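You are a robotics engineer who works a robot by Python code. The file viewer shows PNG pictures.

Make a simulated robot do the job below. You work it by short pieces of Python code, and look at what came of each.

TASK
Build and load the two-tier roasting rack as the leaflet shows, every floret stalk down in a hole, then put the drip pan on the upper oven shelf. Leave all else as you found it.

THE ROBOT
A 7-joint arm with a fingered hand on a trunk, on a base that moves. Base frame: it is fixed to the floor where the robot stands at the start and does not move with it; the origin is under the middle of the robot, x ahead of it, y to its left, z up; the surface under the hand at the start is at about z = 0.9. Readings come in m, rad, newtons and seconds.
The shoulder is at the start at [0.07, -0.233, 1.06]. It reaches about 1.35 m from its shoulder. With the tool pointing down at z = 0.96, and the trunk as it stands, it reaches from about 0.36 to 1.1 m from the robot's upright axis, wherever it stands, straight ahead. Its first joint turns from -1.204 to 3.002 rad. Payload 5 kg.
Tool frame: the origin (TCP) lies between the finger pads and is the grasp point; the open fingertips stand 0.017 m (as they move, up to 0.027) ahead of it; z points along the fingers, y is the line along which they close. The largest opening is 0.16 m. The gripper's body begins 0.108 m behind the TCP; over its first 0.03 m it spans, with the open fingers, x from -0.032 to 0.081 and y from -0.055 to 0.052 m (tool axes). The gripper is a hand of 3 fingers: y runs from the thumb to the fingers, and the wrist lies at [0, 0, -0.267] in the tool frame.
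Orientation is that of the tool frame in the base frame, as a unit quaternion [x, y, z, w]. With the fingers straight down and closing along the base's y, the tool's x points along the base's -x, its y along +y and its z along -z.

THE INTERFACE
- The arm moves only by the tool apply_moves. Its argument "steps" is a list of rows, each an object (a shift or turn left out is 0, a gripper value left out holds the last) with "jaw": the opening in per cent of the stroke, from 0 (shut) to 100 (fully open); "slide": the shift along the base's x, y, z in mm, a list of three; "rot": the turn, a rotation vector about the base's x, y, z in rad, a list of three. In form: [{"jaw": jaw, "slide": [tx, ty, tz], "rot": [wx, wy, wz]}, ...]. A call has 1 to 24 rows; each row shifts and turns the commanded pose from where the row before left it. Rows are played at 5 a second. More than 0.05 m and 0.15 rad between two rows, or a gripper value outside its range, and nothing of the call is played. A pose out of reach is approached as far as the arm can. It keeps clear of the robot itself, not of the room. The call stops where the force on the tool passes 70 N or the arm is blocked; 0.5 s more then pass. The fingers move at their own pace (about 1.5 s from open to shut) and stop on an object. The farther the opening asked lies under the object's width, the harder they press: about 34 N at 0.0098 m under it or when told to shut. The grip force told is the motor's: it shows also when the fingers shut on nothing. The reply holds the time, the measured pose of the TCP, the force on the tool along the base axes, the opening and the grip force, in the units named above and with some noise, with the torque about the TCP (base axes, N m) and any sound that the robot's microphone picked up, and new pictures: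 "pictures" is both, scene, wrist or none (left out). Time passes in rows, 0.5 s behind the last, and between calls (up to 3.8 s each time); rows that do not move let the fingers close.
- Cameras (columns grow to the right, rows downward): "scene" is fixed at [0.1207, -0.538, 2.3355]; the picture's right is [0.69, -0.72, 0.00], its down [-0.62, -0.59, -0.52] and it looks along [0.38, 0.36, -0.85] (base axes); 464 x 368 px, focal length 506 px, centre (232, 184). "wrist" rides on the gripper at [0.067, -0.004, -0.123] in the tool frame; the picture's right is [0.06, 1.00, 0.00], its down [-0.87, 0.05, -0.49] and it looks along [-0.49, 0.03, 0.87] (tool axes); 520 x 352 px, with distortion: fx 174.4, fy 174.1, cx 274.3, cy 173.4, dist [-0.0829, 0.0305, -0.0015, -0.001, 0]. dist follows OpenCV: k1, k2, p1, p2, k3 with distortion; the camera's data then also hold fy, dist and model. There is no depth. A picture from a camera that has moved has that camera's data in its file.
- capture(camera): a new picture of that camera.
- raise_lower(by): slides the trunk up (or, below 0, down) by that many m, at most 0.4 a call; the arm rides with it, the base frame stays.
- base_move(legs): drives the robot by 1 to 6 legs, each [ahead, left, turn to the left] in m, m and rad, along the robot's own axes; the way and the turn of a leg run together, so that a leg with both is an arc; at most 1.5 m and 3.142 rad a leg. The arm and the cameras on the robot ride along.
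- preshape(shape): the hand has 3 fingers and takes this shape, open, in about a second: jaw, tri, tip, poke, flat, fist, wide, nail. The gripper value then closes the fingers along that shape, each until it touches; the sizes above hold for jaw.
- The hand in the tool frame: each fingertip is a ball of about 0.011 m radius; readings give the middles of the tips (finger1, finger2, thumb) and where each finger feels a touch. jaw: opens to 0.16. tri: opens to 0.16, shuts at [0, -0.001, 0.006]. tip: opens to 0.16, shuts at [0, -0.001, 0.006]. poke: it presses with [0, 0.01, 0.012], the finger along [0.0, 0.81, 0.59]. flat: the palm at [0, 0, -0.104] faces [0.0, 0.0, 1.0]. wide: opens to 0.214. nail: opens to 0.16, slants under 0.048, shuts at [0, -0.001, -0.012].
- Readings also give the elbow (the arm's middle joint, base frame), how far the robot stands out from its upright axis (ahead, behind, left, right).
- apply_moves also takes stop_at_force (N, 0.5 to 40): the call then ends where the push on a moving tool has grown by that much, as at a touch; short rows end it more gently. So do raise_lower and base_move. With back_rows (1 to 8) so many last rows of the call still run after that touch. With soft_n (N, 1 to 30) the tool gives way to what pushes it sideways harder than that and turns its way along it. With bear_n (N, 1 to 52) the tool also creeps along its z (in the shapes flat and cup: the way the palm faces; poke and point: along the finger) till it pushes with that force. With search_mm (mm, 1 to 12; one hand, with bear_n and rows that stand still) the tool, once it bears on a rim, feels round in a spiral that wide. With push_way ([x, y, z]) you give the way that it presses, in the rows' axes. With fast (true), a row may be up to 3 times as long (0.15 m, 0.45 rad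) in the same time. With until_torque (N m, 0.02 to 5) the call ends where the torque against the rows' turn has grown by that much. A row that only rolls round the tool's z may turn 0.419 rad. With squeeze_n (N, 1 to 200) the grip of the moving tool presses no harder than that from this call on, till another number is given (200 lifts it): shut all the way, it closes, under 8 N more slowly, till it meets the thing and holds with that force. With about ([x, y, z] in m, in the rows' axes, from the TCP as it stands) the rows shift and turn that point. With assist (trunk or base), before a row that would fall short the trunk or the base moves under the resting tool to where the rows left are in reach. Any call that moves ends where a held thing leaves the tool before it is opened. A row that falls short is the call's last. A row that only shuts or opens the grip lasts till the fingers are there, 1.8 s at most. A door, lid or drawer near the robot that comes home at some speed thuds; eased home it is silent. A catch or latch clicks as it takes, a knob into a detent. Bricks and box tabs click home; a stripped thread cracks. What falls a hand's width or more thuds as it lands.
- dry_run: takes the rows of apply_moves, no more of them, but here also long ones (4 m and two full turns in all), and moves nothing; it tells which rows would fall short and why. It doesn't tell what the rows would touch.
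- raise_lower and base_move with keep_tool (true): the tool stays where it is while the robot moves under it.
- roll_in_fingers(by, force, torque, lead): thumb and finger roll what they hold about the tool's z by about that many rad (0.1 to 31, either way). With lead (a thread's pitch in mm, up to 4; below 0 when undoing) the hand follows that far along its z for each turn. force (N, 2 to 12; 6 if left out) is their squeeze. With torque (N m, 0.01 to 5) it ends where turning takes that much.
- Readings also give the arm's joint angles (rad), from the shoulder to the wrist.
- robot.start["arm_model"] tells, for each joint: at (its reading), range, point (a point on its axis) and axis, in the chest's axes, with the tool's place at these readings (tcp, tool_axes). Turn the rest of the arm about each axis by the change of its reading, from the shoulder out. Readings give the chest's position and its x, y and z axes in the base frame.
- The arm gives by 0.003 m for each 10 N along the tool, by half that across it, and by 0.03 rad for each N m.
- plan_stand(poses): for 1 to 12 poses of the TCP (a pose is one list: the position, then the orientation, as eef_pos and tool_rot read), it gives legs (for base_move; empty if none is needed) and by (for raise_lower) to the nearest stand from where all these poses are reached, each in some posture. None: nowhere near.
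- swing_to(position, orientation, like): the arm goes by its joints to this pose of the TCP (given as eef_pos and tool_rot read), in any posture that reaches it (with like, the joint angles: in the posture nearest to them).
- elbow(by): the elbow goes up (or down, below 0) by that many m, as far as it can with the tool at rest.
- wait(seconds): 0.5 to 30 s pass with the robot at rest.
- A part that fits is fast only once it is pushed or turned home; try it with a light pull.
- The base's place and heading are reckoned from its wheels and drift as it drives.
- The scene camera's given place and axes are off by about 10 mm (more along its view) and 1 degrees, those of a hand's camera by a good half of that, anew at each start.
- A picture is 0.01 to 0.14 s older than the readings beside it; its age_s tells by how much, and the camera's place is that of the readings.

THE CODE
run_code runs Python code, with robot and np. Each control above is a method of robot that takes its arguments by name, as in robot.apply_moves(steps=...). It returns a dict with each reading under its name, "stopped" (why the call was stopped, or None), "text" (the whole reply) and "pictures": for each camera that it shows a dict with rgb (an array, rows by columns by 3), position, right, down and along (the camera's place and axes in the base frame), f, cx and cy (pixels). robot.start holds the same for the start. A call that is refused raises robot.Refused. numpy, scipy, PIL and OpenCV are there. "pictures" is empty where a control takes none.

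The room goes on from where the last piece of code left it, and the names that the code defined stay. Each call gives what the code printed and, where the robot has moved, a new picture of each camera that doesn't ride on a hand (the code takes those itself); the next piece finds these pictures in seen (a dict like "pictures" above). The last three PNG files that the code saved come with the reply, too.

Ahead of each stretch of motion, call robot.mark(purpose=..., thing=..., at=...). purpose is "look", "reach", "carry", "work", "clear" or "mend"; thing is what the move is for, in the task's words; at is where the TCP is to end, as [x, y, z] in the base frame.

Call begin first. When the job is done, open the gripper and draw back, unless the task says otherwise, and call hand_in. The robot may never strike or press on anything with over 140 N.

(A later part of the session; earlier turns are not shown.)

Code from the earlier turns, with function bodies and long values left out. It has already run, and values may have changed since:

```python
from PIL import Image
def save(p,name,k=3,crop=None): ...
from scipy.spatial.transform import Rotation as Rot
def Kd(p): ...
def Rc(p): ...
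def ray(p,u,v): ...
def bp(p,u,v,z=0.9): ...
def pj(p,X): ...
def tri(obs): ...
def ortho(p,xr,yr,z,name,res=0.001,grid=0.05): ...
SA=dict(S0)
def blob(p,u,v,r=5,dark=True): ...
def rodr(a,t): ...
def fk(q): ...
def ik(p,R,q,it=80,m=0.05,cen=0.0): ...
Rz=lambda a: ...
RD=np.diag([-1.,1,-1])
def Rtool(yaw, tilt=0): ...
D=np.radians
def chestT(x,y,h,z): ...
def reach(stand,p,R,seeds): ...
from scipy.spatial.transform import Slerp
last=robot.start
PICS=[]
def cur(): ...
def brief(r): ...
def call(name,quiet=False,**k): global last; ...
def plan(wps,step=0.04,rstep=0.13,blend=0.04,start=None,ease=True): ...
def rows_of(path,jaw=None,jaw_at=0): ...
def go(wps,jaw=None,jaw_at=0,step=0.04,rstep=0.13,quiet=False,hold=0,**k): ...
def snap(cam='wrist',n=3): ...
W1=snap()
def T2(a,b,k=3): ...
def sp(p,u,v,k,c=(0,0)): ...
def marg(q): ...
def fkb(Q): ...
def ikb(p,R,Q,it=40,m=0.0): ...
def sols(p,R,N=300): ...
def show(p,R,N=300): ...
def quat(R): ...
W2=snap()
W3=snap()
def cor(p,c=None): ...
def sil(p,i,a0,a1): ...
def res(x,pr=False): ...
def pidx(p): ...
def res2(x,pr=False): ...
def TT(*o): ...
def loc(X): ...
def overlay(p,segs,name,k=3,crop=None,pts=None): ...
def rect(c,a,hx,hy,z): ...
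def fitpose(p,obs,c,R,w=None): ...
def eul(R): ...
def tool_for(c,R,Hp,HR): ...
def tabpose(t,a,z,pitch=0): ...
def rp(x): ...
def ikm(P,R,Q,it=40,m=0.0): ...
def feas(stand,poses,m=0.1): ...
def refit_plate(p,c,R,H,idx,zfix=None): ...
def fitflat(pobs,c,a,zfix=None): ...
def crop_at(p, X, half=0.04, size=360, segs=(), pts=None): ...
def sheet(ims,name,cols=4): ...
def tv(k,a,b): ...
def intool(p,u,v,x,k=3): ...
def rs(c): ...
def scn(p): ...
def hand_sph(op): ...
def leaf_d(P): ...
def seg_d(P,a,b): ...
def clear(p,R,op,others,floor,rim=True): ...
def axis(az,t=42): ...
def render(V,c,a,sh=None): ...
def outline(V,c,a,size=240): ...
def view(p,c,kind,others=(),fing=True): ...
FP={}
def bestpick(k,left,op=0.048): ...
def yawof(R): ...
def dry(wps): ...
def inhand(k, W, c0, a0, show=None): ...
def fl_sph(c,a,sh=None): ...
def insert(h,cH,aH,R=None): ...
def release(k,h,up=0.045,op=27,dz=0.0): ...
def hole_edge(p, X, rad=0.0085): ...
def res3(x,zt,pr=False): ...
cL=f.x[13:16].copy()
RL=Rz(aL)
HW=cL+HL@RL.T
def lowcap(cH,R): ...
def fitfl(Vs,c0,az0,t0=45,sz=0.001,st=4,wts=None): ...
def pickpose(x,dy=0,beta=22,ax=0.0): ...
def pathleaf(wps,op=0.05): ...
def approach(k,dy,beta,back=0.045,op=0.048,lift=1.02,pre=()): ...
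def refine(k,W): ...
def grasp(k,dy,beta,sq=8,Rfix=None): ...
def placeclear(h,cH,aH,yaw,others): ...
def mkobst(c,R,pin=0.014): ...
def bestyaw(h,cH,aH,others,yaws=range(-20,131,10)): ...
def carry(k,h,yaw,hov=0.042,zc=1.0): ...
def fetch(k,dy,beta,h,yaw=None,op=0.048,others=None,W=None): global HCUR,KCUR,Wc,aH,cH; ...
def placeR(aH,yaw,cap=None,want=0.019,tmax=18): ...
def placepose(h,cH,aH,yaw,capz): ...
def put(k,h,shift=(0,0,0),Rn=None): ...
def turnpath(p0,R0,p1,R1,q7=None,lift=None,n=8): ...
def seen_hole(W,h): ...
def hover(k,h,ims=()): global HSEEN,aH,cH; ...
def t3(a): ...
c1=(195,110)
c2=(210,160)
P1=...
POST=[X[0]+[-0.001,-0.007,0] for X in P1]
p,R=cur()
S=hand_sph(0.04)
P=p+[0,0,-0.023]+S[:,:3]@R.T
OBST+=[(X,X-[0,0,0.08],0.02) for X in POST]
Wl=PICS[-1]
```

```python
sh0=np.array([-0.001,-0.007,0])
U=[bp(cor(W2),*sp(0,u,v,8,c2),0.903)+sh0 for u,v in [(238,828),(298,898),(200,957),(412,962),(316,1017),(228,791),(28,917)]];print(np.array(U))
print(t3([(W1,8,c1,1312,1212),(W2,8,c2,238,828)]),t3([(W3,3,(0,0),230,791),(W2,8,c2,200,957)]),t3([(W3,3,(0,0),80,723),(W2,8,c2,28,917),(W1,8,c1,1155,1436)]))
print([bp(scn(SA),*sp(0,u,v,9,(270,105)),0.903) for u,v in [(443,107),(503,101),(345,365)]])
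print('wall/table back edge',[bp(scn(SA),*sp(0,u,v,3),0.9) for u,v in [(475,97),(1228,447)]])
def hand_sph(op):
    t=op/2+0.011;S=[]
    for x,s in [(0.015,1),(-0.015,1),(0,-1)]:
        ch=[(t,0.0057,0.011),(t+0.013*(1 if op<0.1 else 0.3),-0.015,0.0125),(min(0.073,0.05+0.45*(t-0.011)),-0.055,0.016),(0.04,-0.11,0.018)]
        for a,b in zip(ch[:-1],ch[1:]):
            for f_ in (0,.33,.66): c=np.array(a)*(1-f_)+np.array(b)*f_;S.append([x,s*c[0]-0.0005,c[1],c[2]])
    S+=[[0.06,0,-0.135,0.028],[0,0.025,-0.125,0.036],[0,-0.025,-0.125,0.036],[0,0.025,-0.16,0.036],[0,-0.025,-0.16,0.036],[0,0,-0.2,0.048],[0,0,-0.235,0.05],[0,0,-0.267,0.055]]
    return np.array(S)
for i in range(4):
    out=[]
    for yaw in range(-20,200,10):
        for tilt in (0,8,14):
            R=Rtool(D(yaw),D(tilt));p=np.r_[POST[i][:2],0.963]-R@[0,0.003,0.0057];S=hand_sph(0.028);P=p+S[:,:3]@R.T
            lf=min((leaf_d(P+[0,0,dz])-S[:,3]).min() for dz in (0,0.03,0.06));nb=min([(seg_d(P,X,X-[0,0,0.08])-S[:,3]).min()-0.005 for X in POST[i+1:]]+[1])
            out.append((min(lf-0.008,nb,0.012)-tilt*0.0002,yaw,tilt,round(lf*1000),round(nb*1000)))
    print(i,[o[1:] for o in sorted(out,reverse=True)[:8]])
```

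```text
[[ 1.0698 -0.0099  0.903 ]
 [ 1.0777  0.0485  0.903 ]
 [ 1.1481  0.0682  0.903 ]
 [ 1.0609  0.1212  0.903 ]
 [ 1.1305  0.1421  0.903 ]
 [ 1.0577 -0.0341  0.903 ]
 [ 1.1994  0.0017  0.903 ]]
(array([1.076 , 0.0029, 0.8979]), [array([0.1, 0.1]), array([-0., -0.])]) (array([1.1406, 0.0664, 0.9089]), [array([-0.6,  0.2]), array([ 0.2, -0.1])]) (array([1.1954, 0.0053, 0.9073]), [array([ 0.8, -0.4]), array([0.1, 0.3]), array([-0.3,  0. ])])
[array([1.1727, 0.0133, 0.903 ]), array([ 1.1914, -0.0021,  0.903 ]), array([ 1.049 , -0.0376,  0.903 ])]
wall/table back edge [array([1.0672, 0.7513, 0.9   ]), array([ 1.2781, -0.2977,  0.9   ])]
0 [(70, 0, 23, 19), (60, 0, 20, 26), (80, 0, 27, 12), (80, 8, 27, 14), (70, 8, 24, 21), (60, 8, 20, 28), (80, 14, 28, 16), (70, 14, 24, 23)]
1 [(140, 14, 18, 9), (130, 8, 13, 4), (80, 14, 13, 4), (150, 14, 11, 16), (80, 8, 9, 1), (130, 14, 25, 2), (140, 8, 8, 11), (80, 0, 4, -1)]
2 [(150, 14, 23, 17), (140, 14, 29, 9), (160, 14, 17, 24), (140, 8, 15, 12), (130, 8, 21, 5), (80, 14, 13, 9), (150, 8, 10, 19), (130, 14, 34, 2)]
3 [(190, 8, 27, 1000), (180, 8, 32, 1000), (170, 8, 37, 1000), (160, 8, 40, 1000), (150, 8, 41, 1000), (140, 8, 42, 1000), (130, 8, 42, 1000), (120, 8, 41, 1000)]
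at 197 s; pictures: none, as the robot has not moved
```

```python
aU=D(13.5);uU=Rz(aU)[:,0];vU=Rz(aU)[:,1];cU=np.array([1.096,0.131,0.903])
RU=Rot.from_rotvec(-D(13)*uU).as_matrix()@Rtool(aU);print(RU[:,2])
PINS=[cL+RL@[sx*.132,sy*.058,0] for sx,sy in [(-1,1),(-1,-1),(1,1),(1,-1)]]
A=[(np.r_[POST[i][:2],0.965],Rtool(D(y),D(t))) for i,y,t in [(0,70,8),(1,140,14),(2,140,14),(3,130,8)]]
B=[(P+[0,0,0.05],Rtool(D(y),D(12))) for P in PINS for y in (100,)]
C=[(cU+0.147*vU+[0,0,z],RU) for z in (0.02,0.35)]+[((0.673,0.135,1.02),RU),((0.85,0.2,1.27),RU)]
Pp=[pickpose(FP[k],dy,22) for dy in (-20,0) for k in ('p1','p2','p3','p4','p5','p6')]
Dp=[((0.70,y,1.02),Rtool(D(a),D(30))) for y in(-0.08,0.07) for a in (10,55,100,130)]
out=[]
for z in (1.45,1.516):
  for h in (0,12,25):
    for sx,sy in [(0.15,0.1),(0.2,0.1),(0.25,0.1),(0.15,0.2),(0.2,0.2),(0.25,0.2),(0.2,0.3),(0.25,0.3),(0.2,0.0)]:
        b=np.array([sx,sy,0])-Rz(D(h))@[0.07,-0.233,0]
        if b[0]>0.575-0.209*b[1]-0.33: continue
        ok,_=feas((b[0],b[1],D(h),z),A+B+C+Pp+Dp,0.15)
        s=''.join('#' if o else '.' for o in ok);out.append((2*ok[:12].sum()+ok[12:24].sum()+0.5*ok[24:].sum(),z,h,(sx,sy),np.round(b[:2],2),s[:4],s[4:8],s[8:12],s[12:18],s[18:24],s[24:]))
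for o in sorted(out,key=lambda o:-o[0])[:16]:print(*o[1:])
```

```text
[ 0.0525 -0.2187 -0.9744]
1.45 0 (0.15, 0.2) [0.08 0.43] #### #### #### ###### ###### ########
1.516 0 (0.15, 0.2) [0.08 0.43] #### #### #### ###### ###### ########
1.516 0 (0.2, 0.2) [0.13 0.43] #### #### #### ###### ###### ########
1.516 0 (0.2, 0.3) [0.13 0.53] #### #### #### ###### ###### ########
1.516 12 (0.15, 0.1) [0.03 0.31] #### #### #### ###### ###### ########
1.516 12 (0.15, 0.2) [0.03 0.41] #### #### #### ###### ###### ########
1.516 12 (0.2, 0.2) [0.08 0.41] #### #### #### ###### ###### ########
1.45 0 (0.2, 0.2) [0.13 0.43] #### #### #### ###### ###### ####.###
1.45 0 (0.2, 0.3) [0.13 0.53] #### #### #### ###### ###### ###.####
1.516 12 (0.2, 0.1) [0.08 0.31] #### #### #### ###### ###### ####.###
1.516 12 (0.25, 0.2) [0.13 0.41] #### #### #### ###### ###### ####.###
1.45 12 (0.2, 0.1) [0.08 0.31] #### #### #### ###### ###### .###.###
1.45 12 (0.2, 0.2) [0.08 0.41] #### #### #### ###### ###### ###..###
1.516 12 (0.25, 0.1) [0.13 0.31] #### #### #### ###### ###### .###.###
1.516 25 (0.2, 0.0) [0.04 0.18] #### #### #### ###### ###### .###.###
1.45 12 (0.15, 0.2) [0.03 0.41] #### #### #.## ###### ###### ########
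at 197 s; pictures: none, as the robot has not moved
```

```python
GPP=np.array([0,0.003,0.0057])
def postpose(X,yaw,tilt,z=0.962):
    R=Rtool(D(yaw),D(tilt));return np.r_[X[:2],z]-R@GPP,R
p,R=postpose(POST[0],70,8)
ph=p+[-0.05,-0.025,0.075]
wps=[(cur()[0]+[0.03,-0.01,0.03],None)]+turnpath(cur()[0]+[0.03,-0.01,0.03],cur()[1],ph,R,0.1)
print(dry(wps),pathleaf(wps))
robot.mark(purpose='reach',thing='post',at=[float(v) for v in p])
go(wps,jaw=18)
Wp0=snap()
r=call('base_move',legs=[[0.146,-0.06,0.0]],keep_tool=True);print(r['robot x, y, heading'])
Wp1=snap()
Image.fromarray(np.vstack([overlay(w,[[X,X-[0,0,0.07]] for X in POST],None,2.6,(0,40,520,300),pts=[P+[0,0,0.012] for P in PINS]) for w in (Wp0,Wp1)])).save('w.png')
```

```text
every row is in reach 0.09644706938572029
t 199.7 pos [0.8233, -0.1816, 1.0422] F [0.3, -0.9, 0.4] M [-0.01, 0.01, 0.0] open 0.0279 grip 0.1 q [ 1.68  1.18 -2.03  1.19 -1.17  0.28 -0.97] stopped None
  > joints allow a turn about the tool's z of: [4.014, -2.094]
t 203.6 pos [0.8185, -0.1842, 1.0425] F [-0.4, 0.4, 0.1] M [0.0, 0.0, -0.02] open 0.0279 grip 0.1 q [ 1.69  1.47 -1.95  1.66 -1.21  0.08 -0.82] stopped None
[0.0782, 0.4029, 0.209]
at 204 s; pictures: scene, w.png
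```

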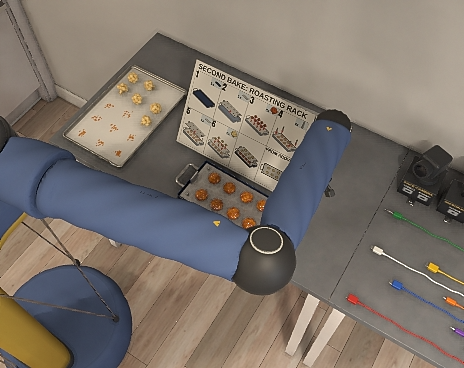

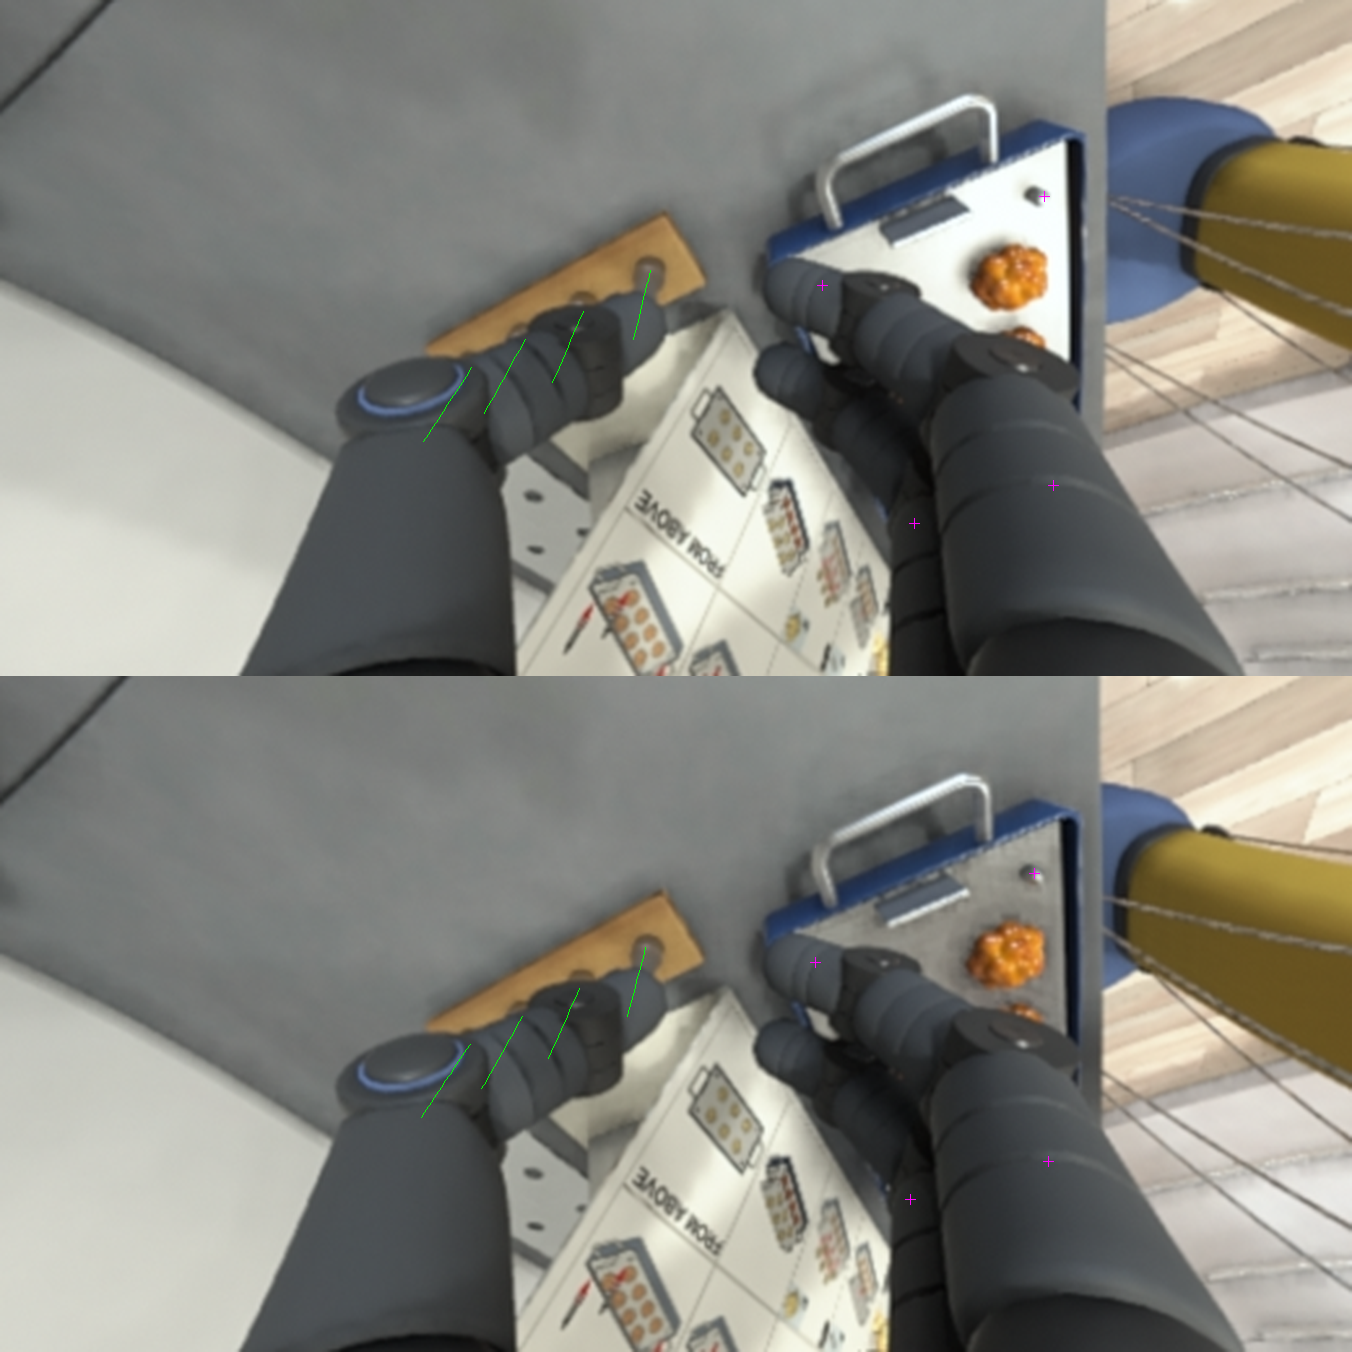

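```python
p,R=postpose(POST[0],70,8,1.005)
go([(p,R)],step=0.03)
Wp2=snap()
overlay(Wp2,[[X,X-[0,0,0.072]] for X in POST],'w.png',8,(190,70,350,210),pts=[POST[0]-[0,0,z] for z in (0,0.012,0.072)])
```

```text
t 204.7 pos [0.8754, -0.1549, 1.0112] F [-0.2, 1.0, 0.3] M [0.01, -0.01, 0.0] open 0.0279 grip 0.1 q [ 1.65  1.35 -1.97  1.55 -1.16  0.12 -0.8 ] stopped None
  > joints allow a turn about the tool's z of: [3.84, -2.269]
at 205 s; pictures: scene, w.png
```

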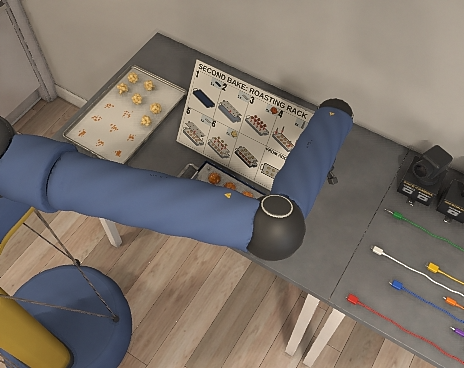

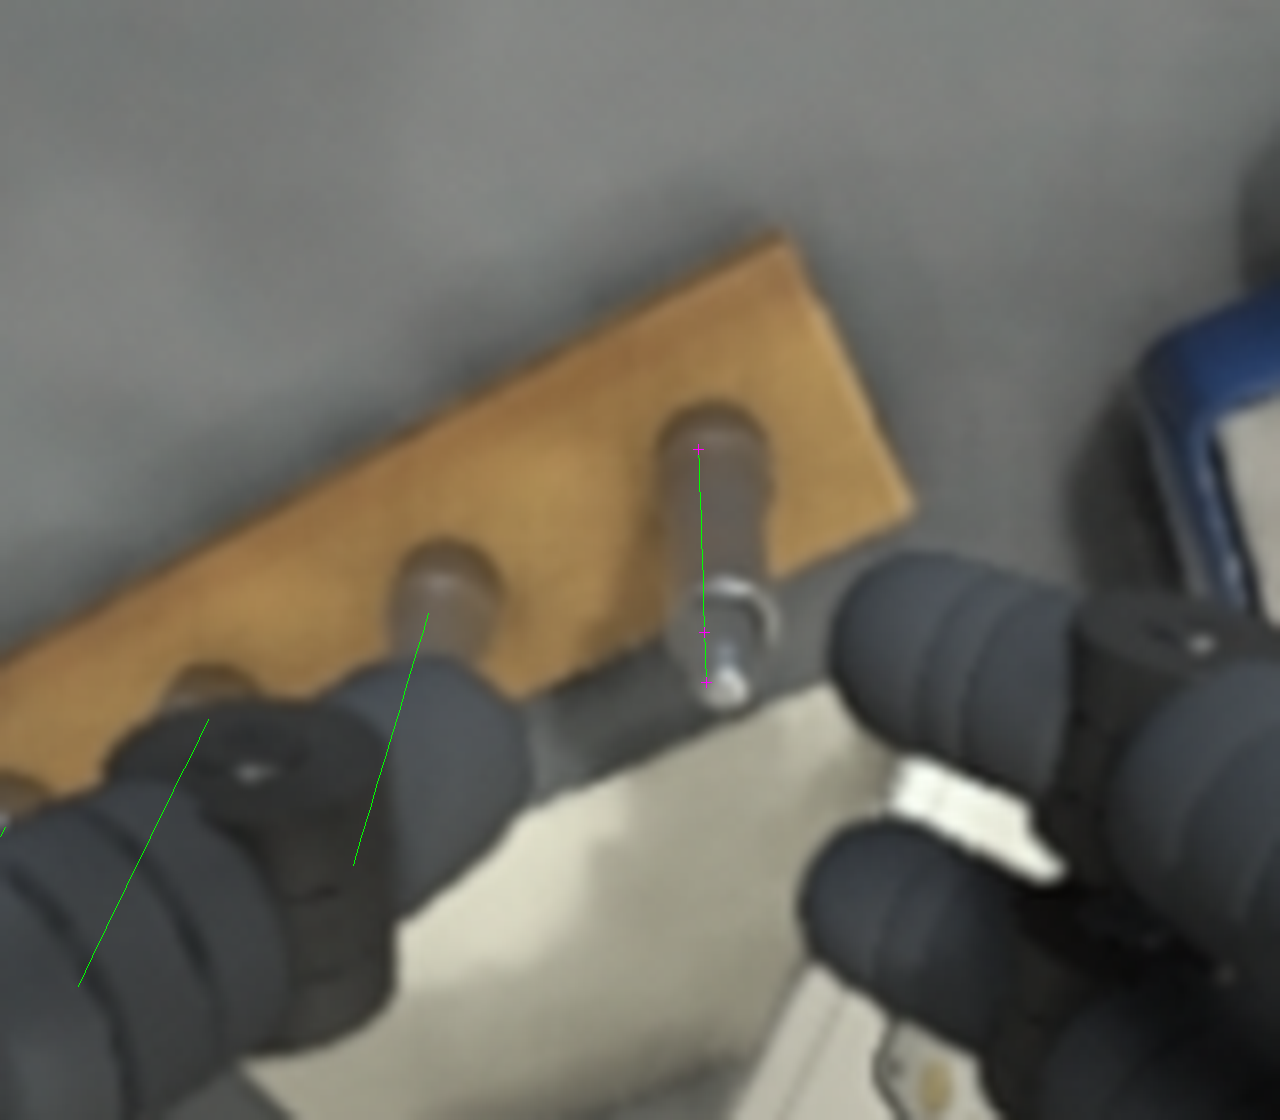

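```python
c3=(190,70);pc=cor(Wp2)
for z in (0.970,0.973,0.976): print(bp(pc,*sp(0,722,632,8,c3),z))
for z in (0.910,0.913,0.916): print(bp(pc,*sp(0,713,452,8,c3),z),bp(pc,*sp(0,444,592,8,c3),z))
X=(bp(pc,*sp(0,722,632,8,c3),0.974)+bp(pc,*sp(0,713,452,8,c3),0.914))/2;dP=np.r_[X[:2]-POST[0][:2],0];print(dP)
POST=[P+dP for P in POST]
p,R=postpose(POST[0],70,8,0.960)
go([(p,R)],step=0.018)
e=p-cur()[0];print(e)
r=call('apply_moves',steps=[{'slide':[float(v) for v in e*1000]}]+[{'jaw':0}]*4,squeeze_n=12)
Wp3=snap();print(last['fingertips'])
overlay(Wp3,[[POST[0],POST[0]-[0,0,0.07]]],'w.png',8,(200,60,350,220))
```

```text
[ 0.8698 -0.1511  0.97  ]
[ 0.8694 -0.1527  0.973 ]
[ 0.869  -0.1543  0.976 ]
[ 0.8695 -0.1514  0.91  ] [ 0.9215 -0.1401  0.91  ]
[ 0.8693 -0.1526  0.913 ] [ 0.9206 -0.1414  0.913 ]
[ 0.869  -0.1538  0.916 ] [ 0.9196 -0.1428  0.916 ]
[-0.002   0.0015  0.    ]
t 205.9 pos [0.87, -0.1557, 0.9654] F [-0.4, 0.1, 1.2] M [-0.04, -0.03, -0.01] open 0.0279 grip 0.0 q [ 1.57  1.34 -1.97  1.53 -1.06  0.11 -0.81] stopped None
  > joints allow a turn about the tool's z of: [3.84, -2.269]
[0.0018 0.0008 0.0002]
t 208.0 pos [0.8725, -0.1555, 0.9659] F [-0.1, 1.2, 0.0] M [0.03, 0.01, -0.01] open 0.001 grip 12.4 q [ 1.57  1.33 -1.97  1.53 -1.06  0.11 -0.8 ] stopped None
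  > mean force: [0.22, 0.0, 0.06]
  > touch: [-, [-0.0086, 0.0074, 0.0043], [-0.0009, -0.0014, 0.004]]
  > joints allow a turn about the tool's z of: [3.84, -2.269]
[[0.0145, 0.003, 0.0038], [-0.0153, 0.0127, 0.006], [-0.0004, -0.0112, 0.0042]]
at 208 s; pictures: scene, w.png
```

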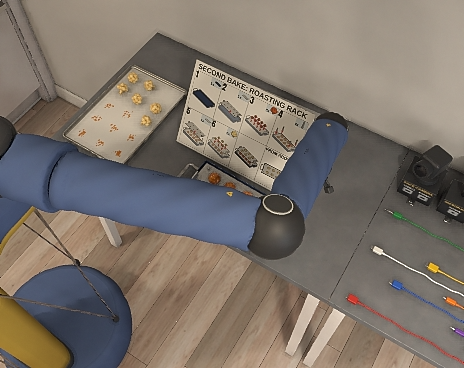

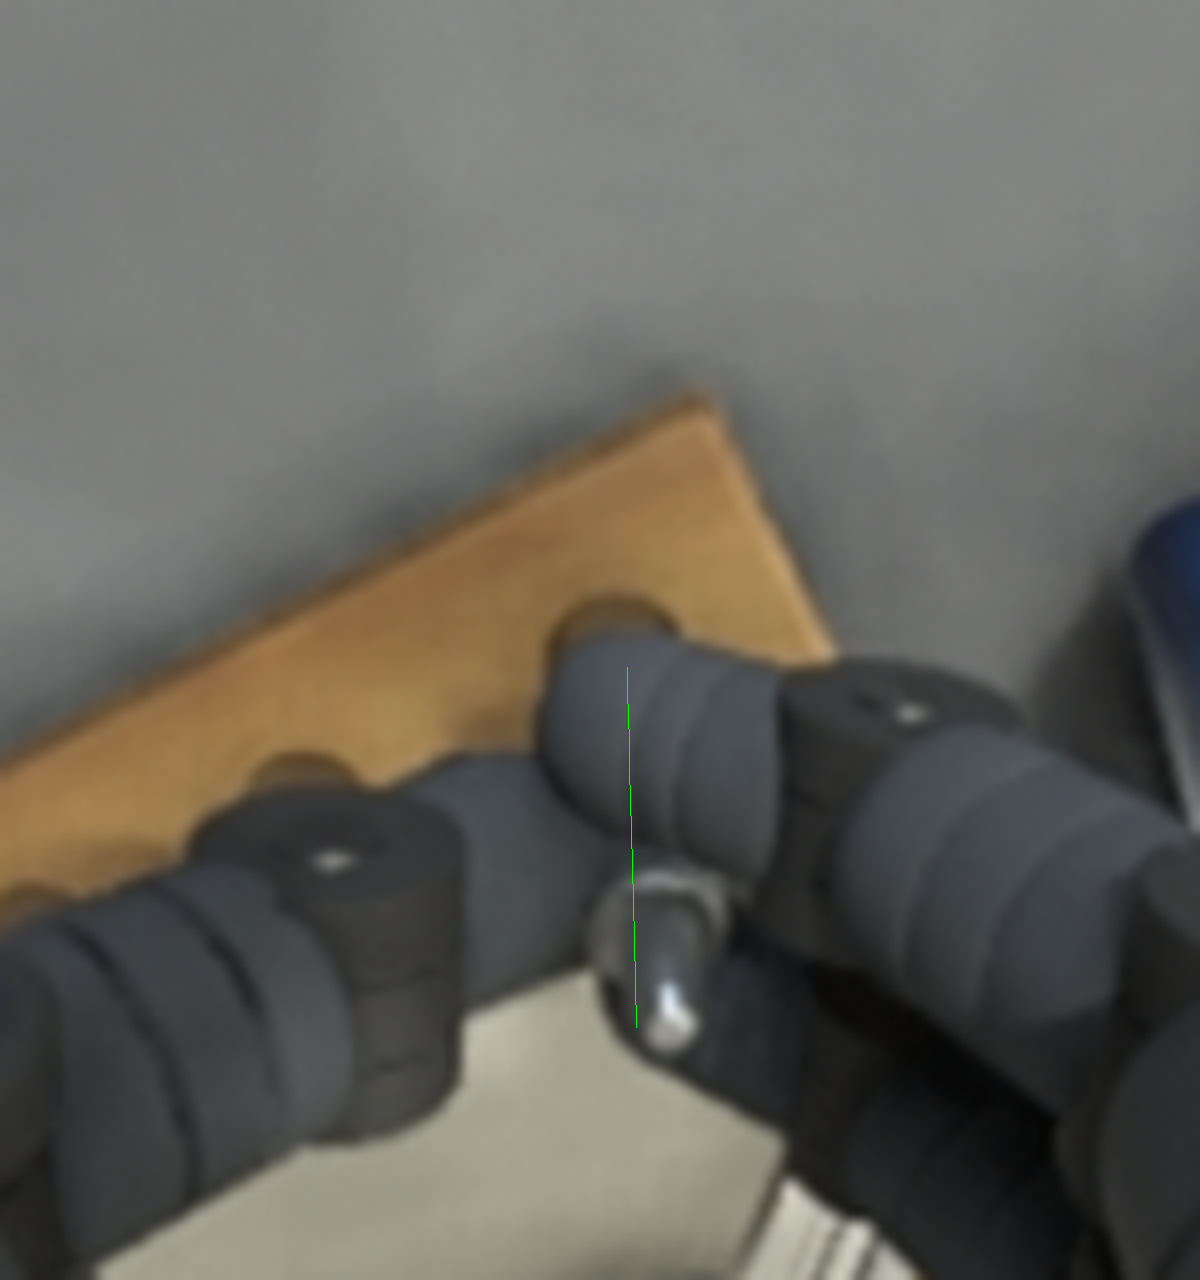

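```python
c4_=(200,60)
print('corner',bp(cor(Wp2),*sp(0,786,246,8,c3),0.913),bp(cor(Wp3),*sp(0,708,411,8,c4_),0.913))
print('base',bp(cor(Wp3),*sp(0,615,662,8,c4_),0.913),'top',bp(cor(Wp3),*sp(0,660,935,8,c4_),0.973),POST[0])
robot.mark(purpose='carry',thing='post',at=[float(v) for v in PINS[0]+[0,0,0.05]])
p,R=cur()
go([(p+[0,0,0.02],None),(p+[-0.012,-0.008,0.055],None)],step=0.012,hold=2)
Wp4=snap();print(last['fingertips'])
Image.fromarray(np.hstack([overlay(w,[],None,7,(235,90,335,220)) for w in (Wp3,Wp4)])).save('w.png')
```

```text
corner [ 0.8501 -0.1807  0.913 ] [ 0.8509 -0.1815  0.913 ]
base [ 0.8711 -0.1521  0.913 ] top [ 0.8669 -0.1517  0.973 ] [ 0.8692 -0.1531  0.9874]
t 209.7 pos [0.8621, -0.1628, 1.0204] F [0.2, -0.4, -0.8] M [-0.01, -0.04, -0.01] open 0.0007 grip 12.0 q [ 1.68  1.38 -1.98  1.59 -1.17  0.11 -0.81] stopped None
  > mean force: [0.18, -0.08, -0.45]
  > touch: [-, [-0.0082, 0.0065, 0.0052], [-0.0014, -0.0003, 0.0032]]
  > joints allow a turn about the tool's z of: [3.84, -2.094]
[[0.0145, 0.003, 0.0038], [-0.0153, 0.0127, 0.006], [-0.0004, -0.0112, 0.0042]]
at 210 s; pictures: scene, w.png
```

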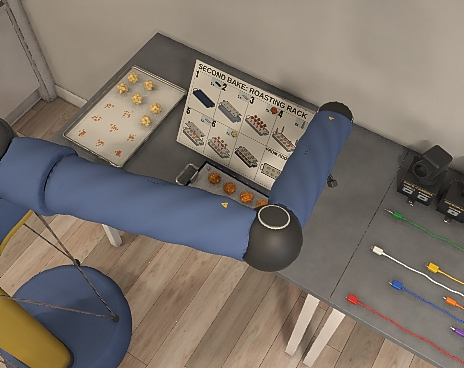

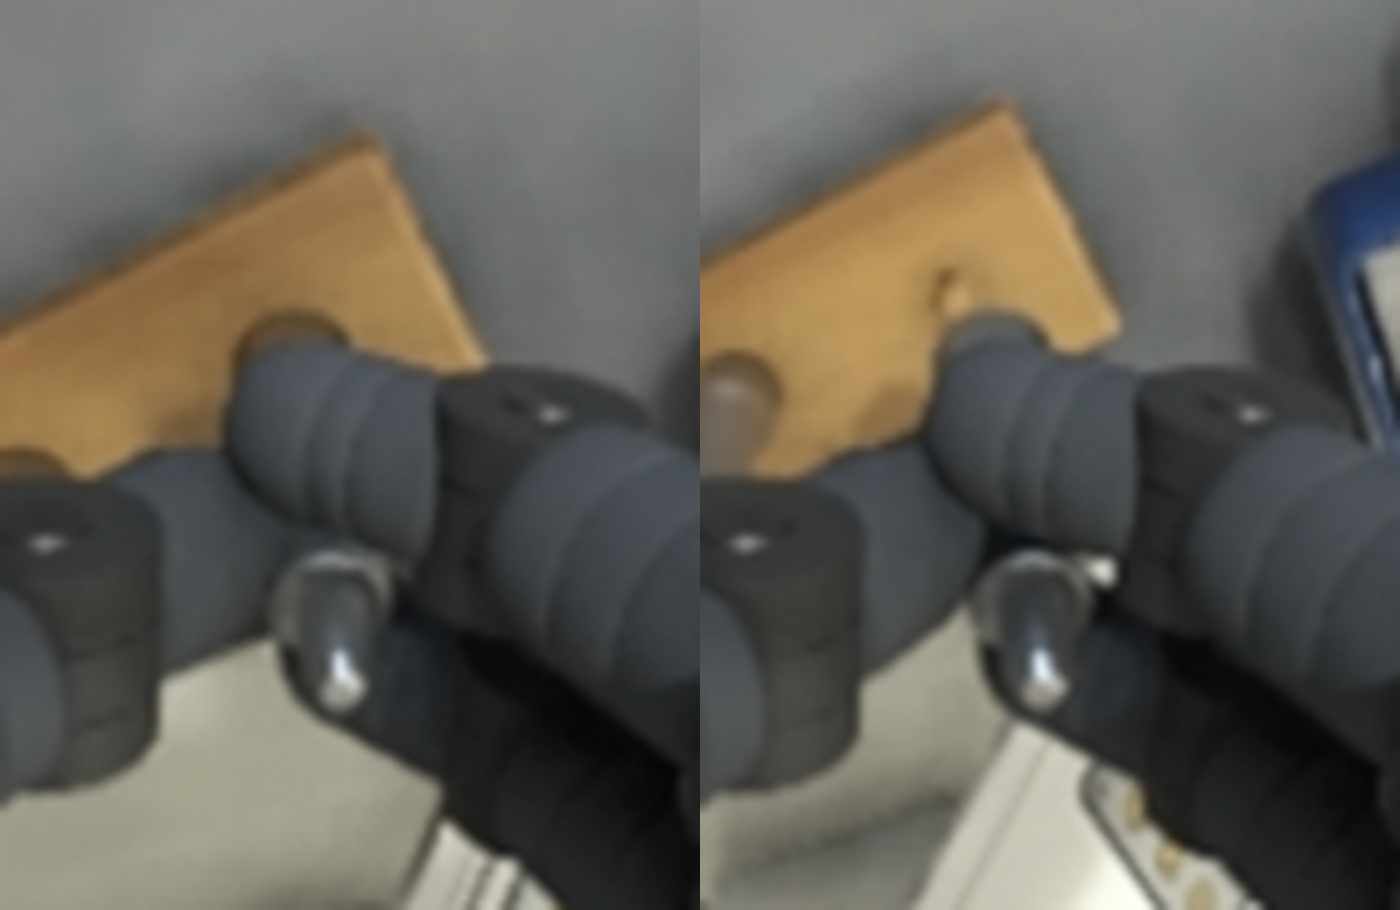

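```python
def totool(W,X): return W['R'].T@(np.array(X)-W['tcp'])
Bt=totool(Wp3,bp(cor(Wp3),*sp(0,615,662,8,c4_),0.913));Tt=totool(Wp3,bp(cor(Wp3),*sp(0,660,935,8,c4_),0.973))
def postR(Bt,Tt,yaw):
    a=(Bt-Tt)/np.linalg.norm(Bt-Tt);ax=np.cross(a,[0,0,1.]);s=np.linalg.norm(ax)
    return Rz(D(yaw))@RD@Rot.from_rotvec(ax/s*np.arctan2(s,a[2])).as_matrix()
def postcarry(pin,yaw,via=(),hov=0.036):
    R=postR(Bt,Tt,yaw);p=pin+[0,0,hov]-R@Bt;p0,R0=cur()
    pts=[p0]+[np.array(v) for v in via]+[p+[0,0,0.014]]
    L=np.r_[0,np.cumsum([np.linalg.norm(b-a) for a,b in zip(pts[:-1],pts[1:])])]
    sl=Slerp([0,1],Rot.from_matrix([R0,R]))
    wps=[(q,sl(l/L[-1]).as_matrix()) for q,l in zip(pts[1:],L[1:])]+[(p,R)]
    t=dry(wps);lf=pathleaf(wps,0.01);print('leaf',lf)
    if 'every row is in reach' not in t or lf<0.008: raise Exception(t)
    robot.mark(purpose='carry',thing='post',at=[float(v) for v in p-[0,0,hov]])
    go(wps,step=0.04,rstep=0.12)
    W=snap();circ=lambda c,r:[c+[r*np.cos(t),r*np.sin(t),0] for t in np.linspace(0,2*np.pi,17)]
    overlay(W,[circ(W['tcp']+W['R']@Bt,0.007),circ(pin,0.004)],'w.png',10,(220,70,330,210),pts=[pin,pin+[0,0,0.012],W['tcp']+W['R']@Tt]);return W
print(Bt,Tt)
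Wq=postcarry(PINS[0],80,via=[(0.79,-0.16,1.035),(0.745,-0.05,1.035)])
```

```text
[0.0048 0.0025 0.0528] [-0.0027  0.0066 -0.0068]
leaf 0.04968859539310025
t 213.2 pos [0.7379, 0.1266, 1.0195] F [-0.4, 0.1, 0.3] M [0.01, -0.03, 0.01] open 0.0006 grip 11.9 q [ 1.54  1.19 -1.88  2.06 -1.18 -0.07 -0.37] stopped None
  > touch: [-, [-0.0076, 0.0076, 0.005], [-0.0005, -0.0005, 0.0039]]
  > joints allow a turn about the tool's z of: [3.316, -2.618]
at 213 s; pictures: scene, w.png
```

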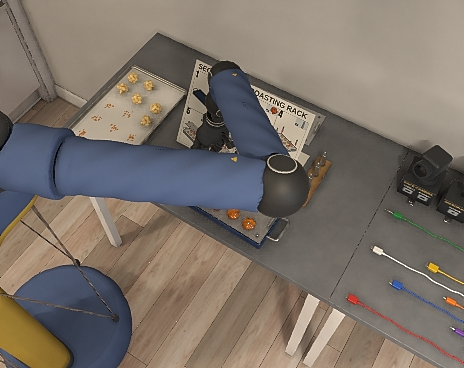

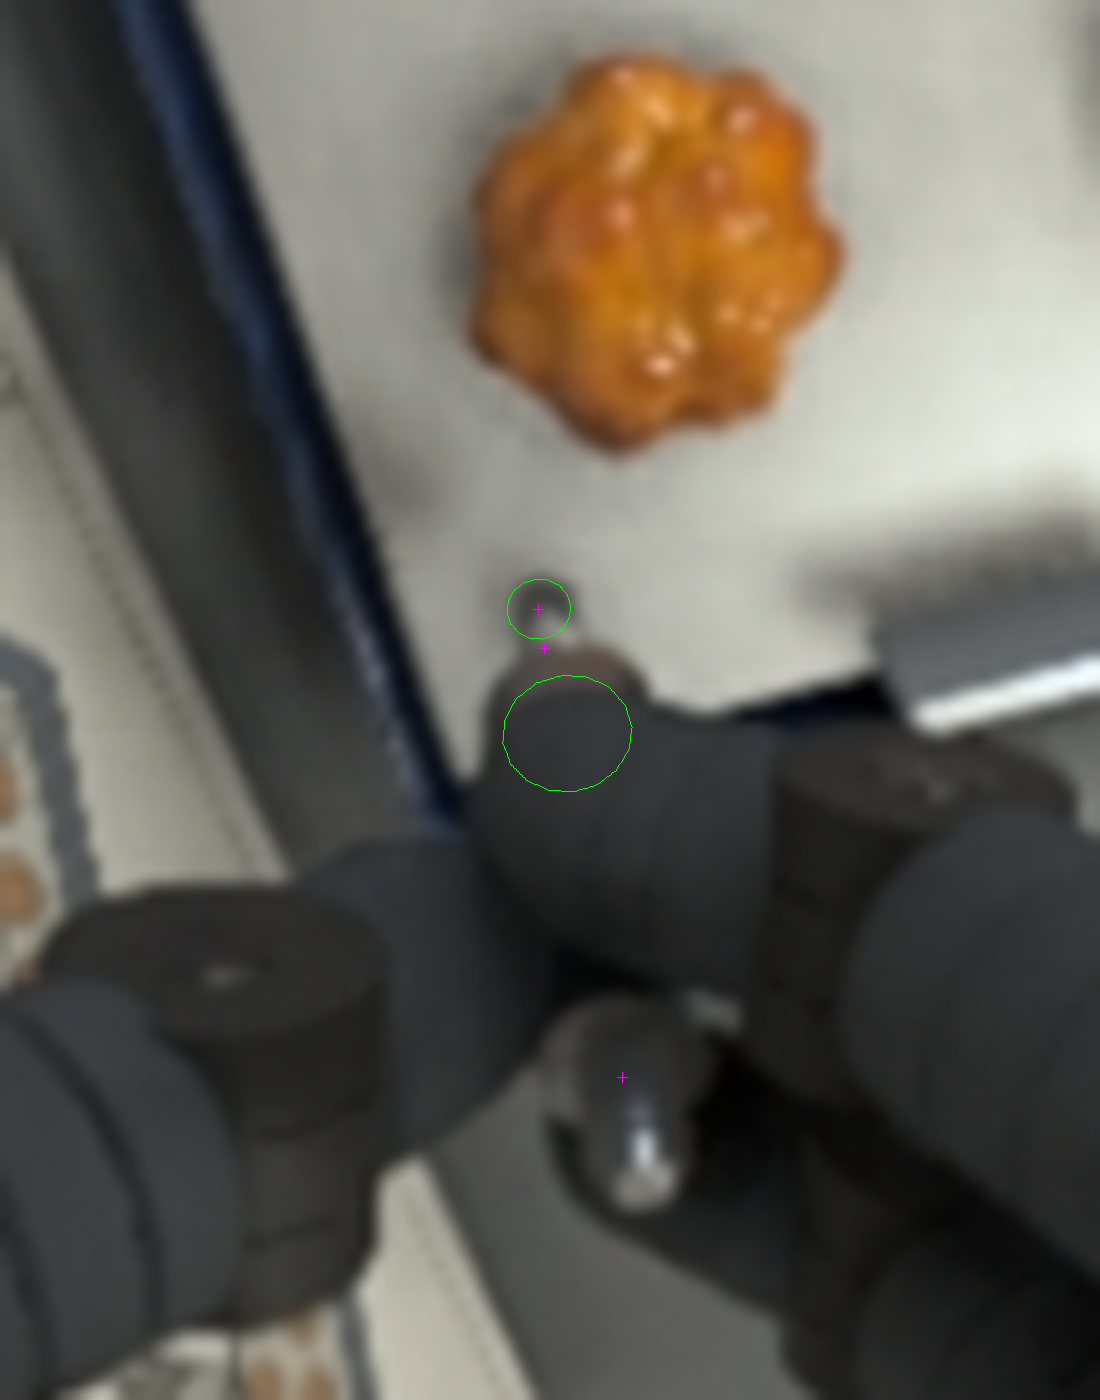

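```python
c5_=(220,70)
def onplane(W,u,v,z,k=10,c=(220,70)): return bp(cor(W),*sp(0,u,v,k,c),z)
Bw=Wq['tcp']+Wq['R']@Bt;Bt=totool(Wq,onplane(Wq,567,725,Bw[2]));pin=onplane(Wq,544,608,PINS[0][2]);print(pin-PINS[0],Bt)
def postdown(pin,F=8):
    p0,R=cur();p=pin-R@Bt
    go([(p+[0,0,0.02],R)],step=0.012,quiet=True)
    e=p-cur()[0];print('lateral',e[:2])
    r=go([(p+[0,0,0.016],R),(p+[0,0,-0.005],R)],step=0.004,stop_at_force=F)
    print('foot over plate',cur()[0]+cur()[1]@Bt-pin)
    W=snap();overlay(W,[],'w.png',10,(220,70,330,210),pts=[pin,W['tcp']+W['R']@Tt]);return W
Wr=postdown(pin)
```

```text
[-0.0007 -0.      0.    ] [0.0059 0.0024 0.0526]
lateral [-0.0006 -0.0009]
t 216.6 pos [0.7385, 0.1277, 0.9809] F [2.8, 0.0, 6.4] M [0.03, 0.01, -0.03] open 0.0006 grip 12.2 q [ 1.5   1.18 -1.9   2.03 -1.14 -0.1  -0.39] stopped None
  > touch: [-, [-0.0084, 0.0089, 0.0053], [0.0, -0.001, 0.0041]]
  > joints allow a turn about the tool's z of: [3.316, -2.618]
  > heard: snap
foot over plate [ 0.0001 -0.0006 -0.0024]
at 217 s; pictures: scene, w.png
```

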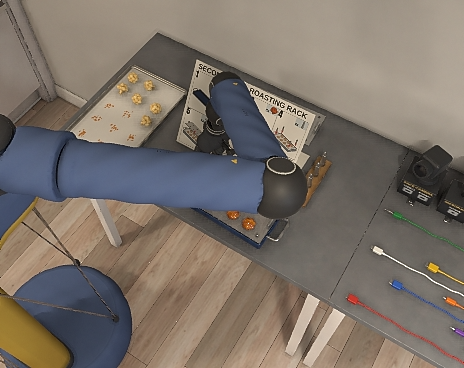

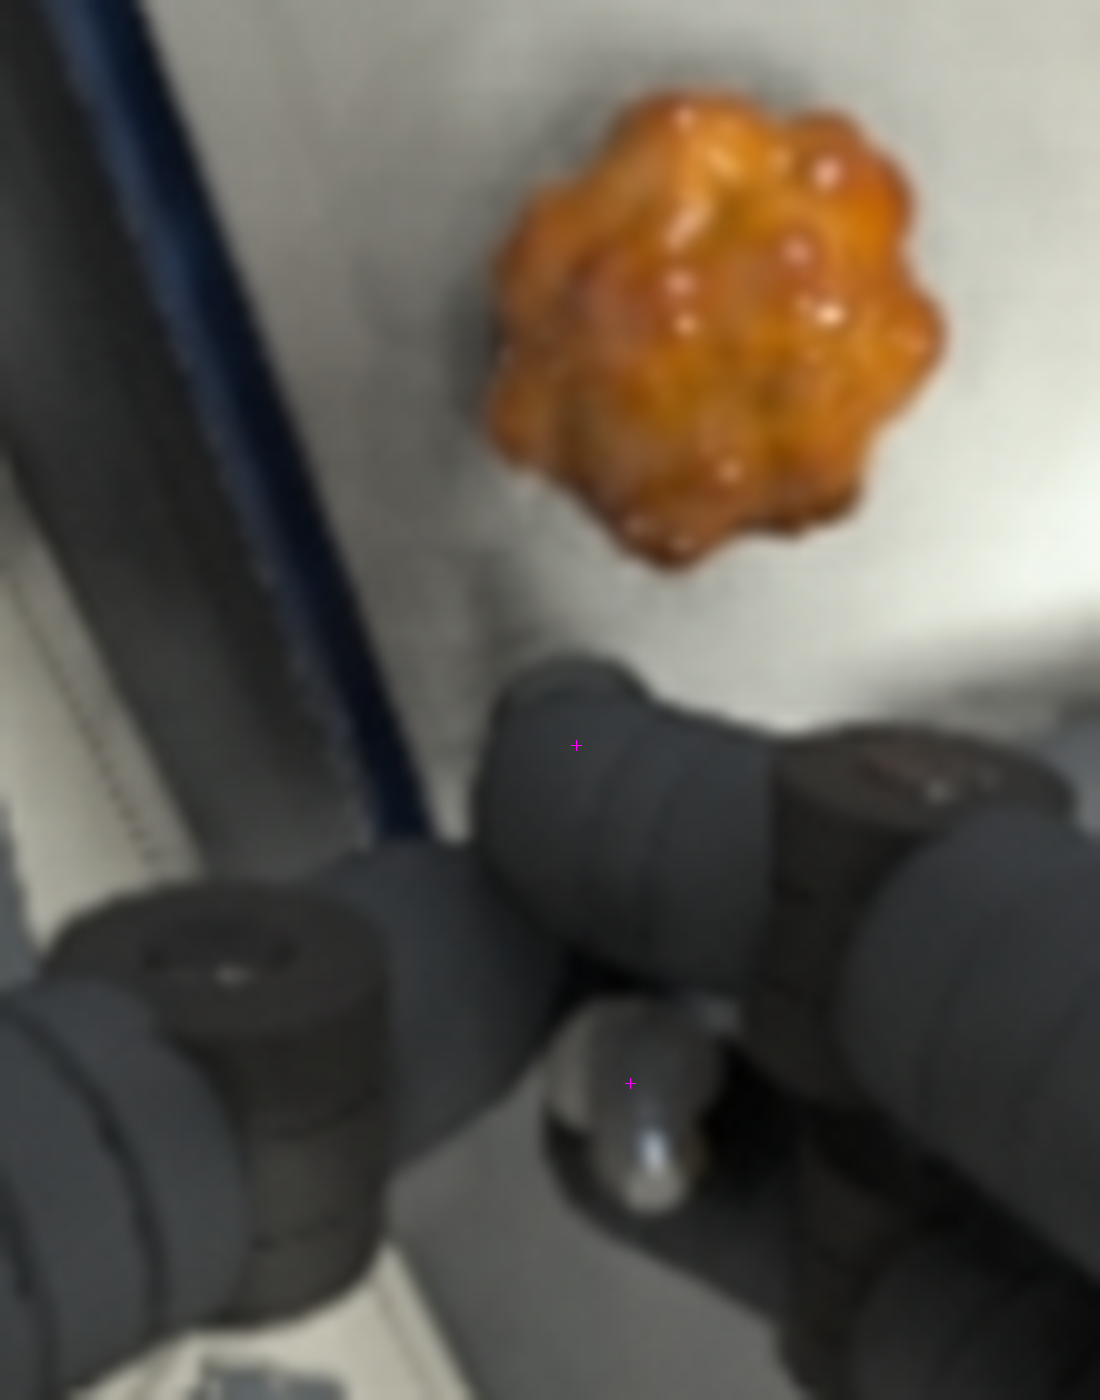

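```python
GPP=np.array([-0.0015,0.0045,0.0057]);BZ=0.915;SETP=[]
def slerp_wps(pts,R0,R1,f0=0,f1=1):
    L=np.r_[0,np.cumsum([np.linalg.norm(b-a) for a,b in zip(pts[:-1],pts[1:])])];sl=Slerp([0,1],Rot.from_matrix([R0,R1]))
    return [(q,sl(np.clip((l/L[-1]-f0)/(f1-f0),0,1)).as_matrix()) for q,l in zip(pts[1:],L[1:])]
def postrelease(pin):
    p,R=cur();robot.mark(purpose='clear',thing='post',at=[float(v) for v in p+[0,0,0.05]])
    call('apply_moves',quiet=True,steps=[{'slide':[0,0,2],'jaw':18},{'jaw':18}])
    go([(cur()[0]+[0,0,0.052],None)],step=0.03,quiet=True);SETP.append(pin)
    W=snap();overlay(W,[[pin,pin+[0,0,0.072]]],'p.png',5,(200,60,350,210));return W
def postapproach(i,yaw,tilt,via):
    p,R=postpose(POST[i],yaw,tilt,1.005);p0,R0=cur()
    wps=slerp_wps([p0]+[np.array(v) for v in via]+[p+[0,-0.012,0.015]],R0,R,0,0.85)+[(p,R)]
    t=dry(wps);lf=pathleaf(wps,0.028);print('leaf',lf)
    if 'every row is in reach' not in t or lf<0.008: raise Exception(t)
    robot.mark(purpose='reach',thing='post',at=[float(v) for v in p-[0,0,0.045]])
    go(wps,step=0.045,rstep=0.13)
    W=snap();overlay(W,[],'w.png',10,(220,70,330,210),pts=[np.r_[POST[i][:2],z] for z in (BZ,0.974,0.986)]);return W
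Ws1=postrelease(pin)
Wp=postapproach(1,140,14,[(0.745,-0.1,1.04),(0.80,-0.2,1.04),(0.89,-0.19,1.035)])
```

```text
leaf 0.016219242984376277
t 221.5 pos [0.931, -0.134, 1.0099] F [-0.6, 0.3, 0.8] M [0.01, -0.01, 0.0] open 0.0283 grip 0.1 q [ 1.61  1.08 -2.02  1.18 -1.32  0.37 -2.14] stopped None
  > joints allow a turn about the tool's z of: [5.236, -0.873]
at 221 s; pictures: scene, p.png, w.png
```

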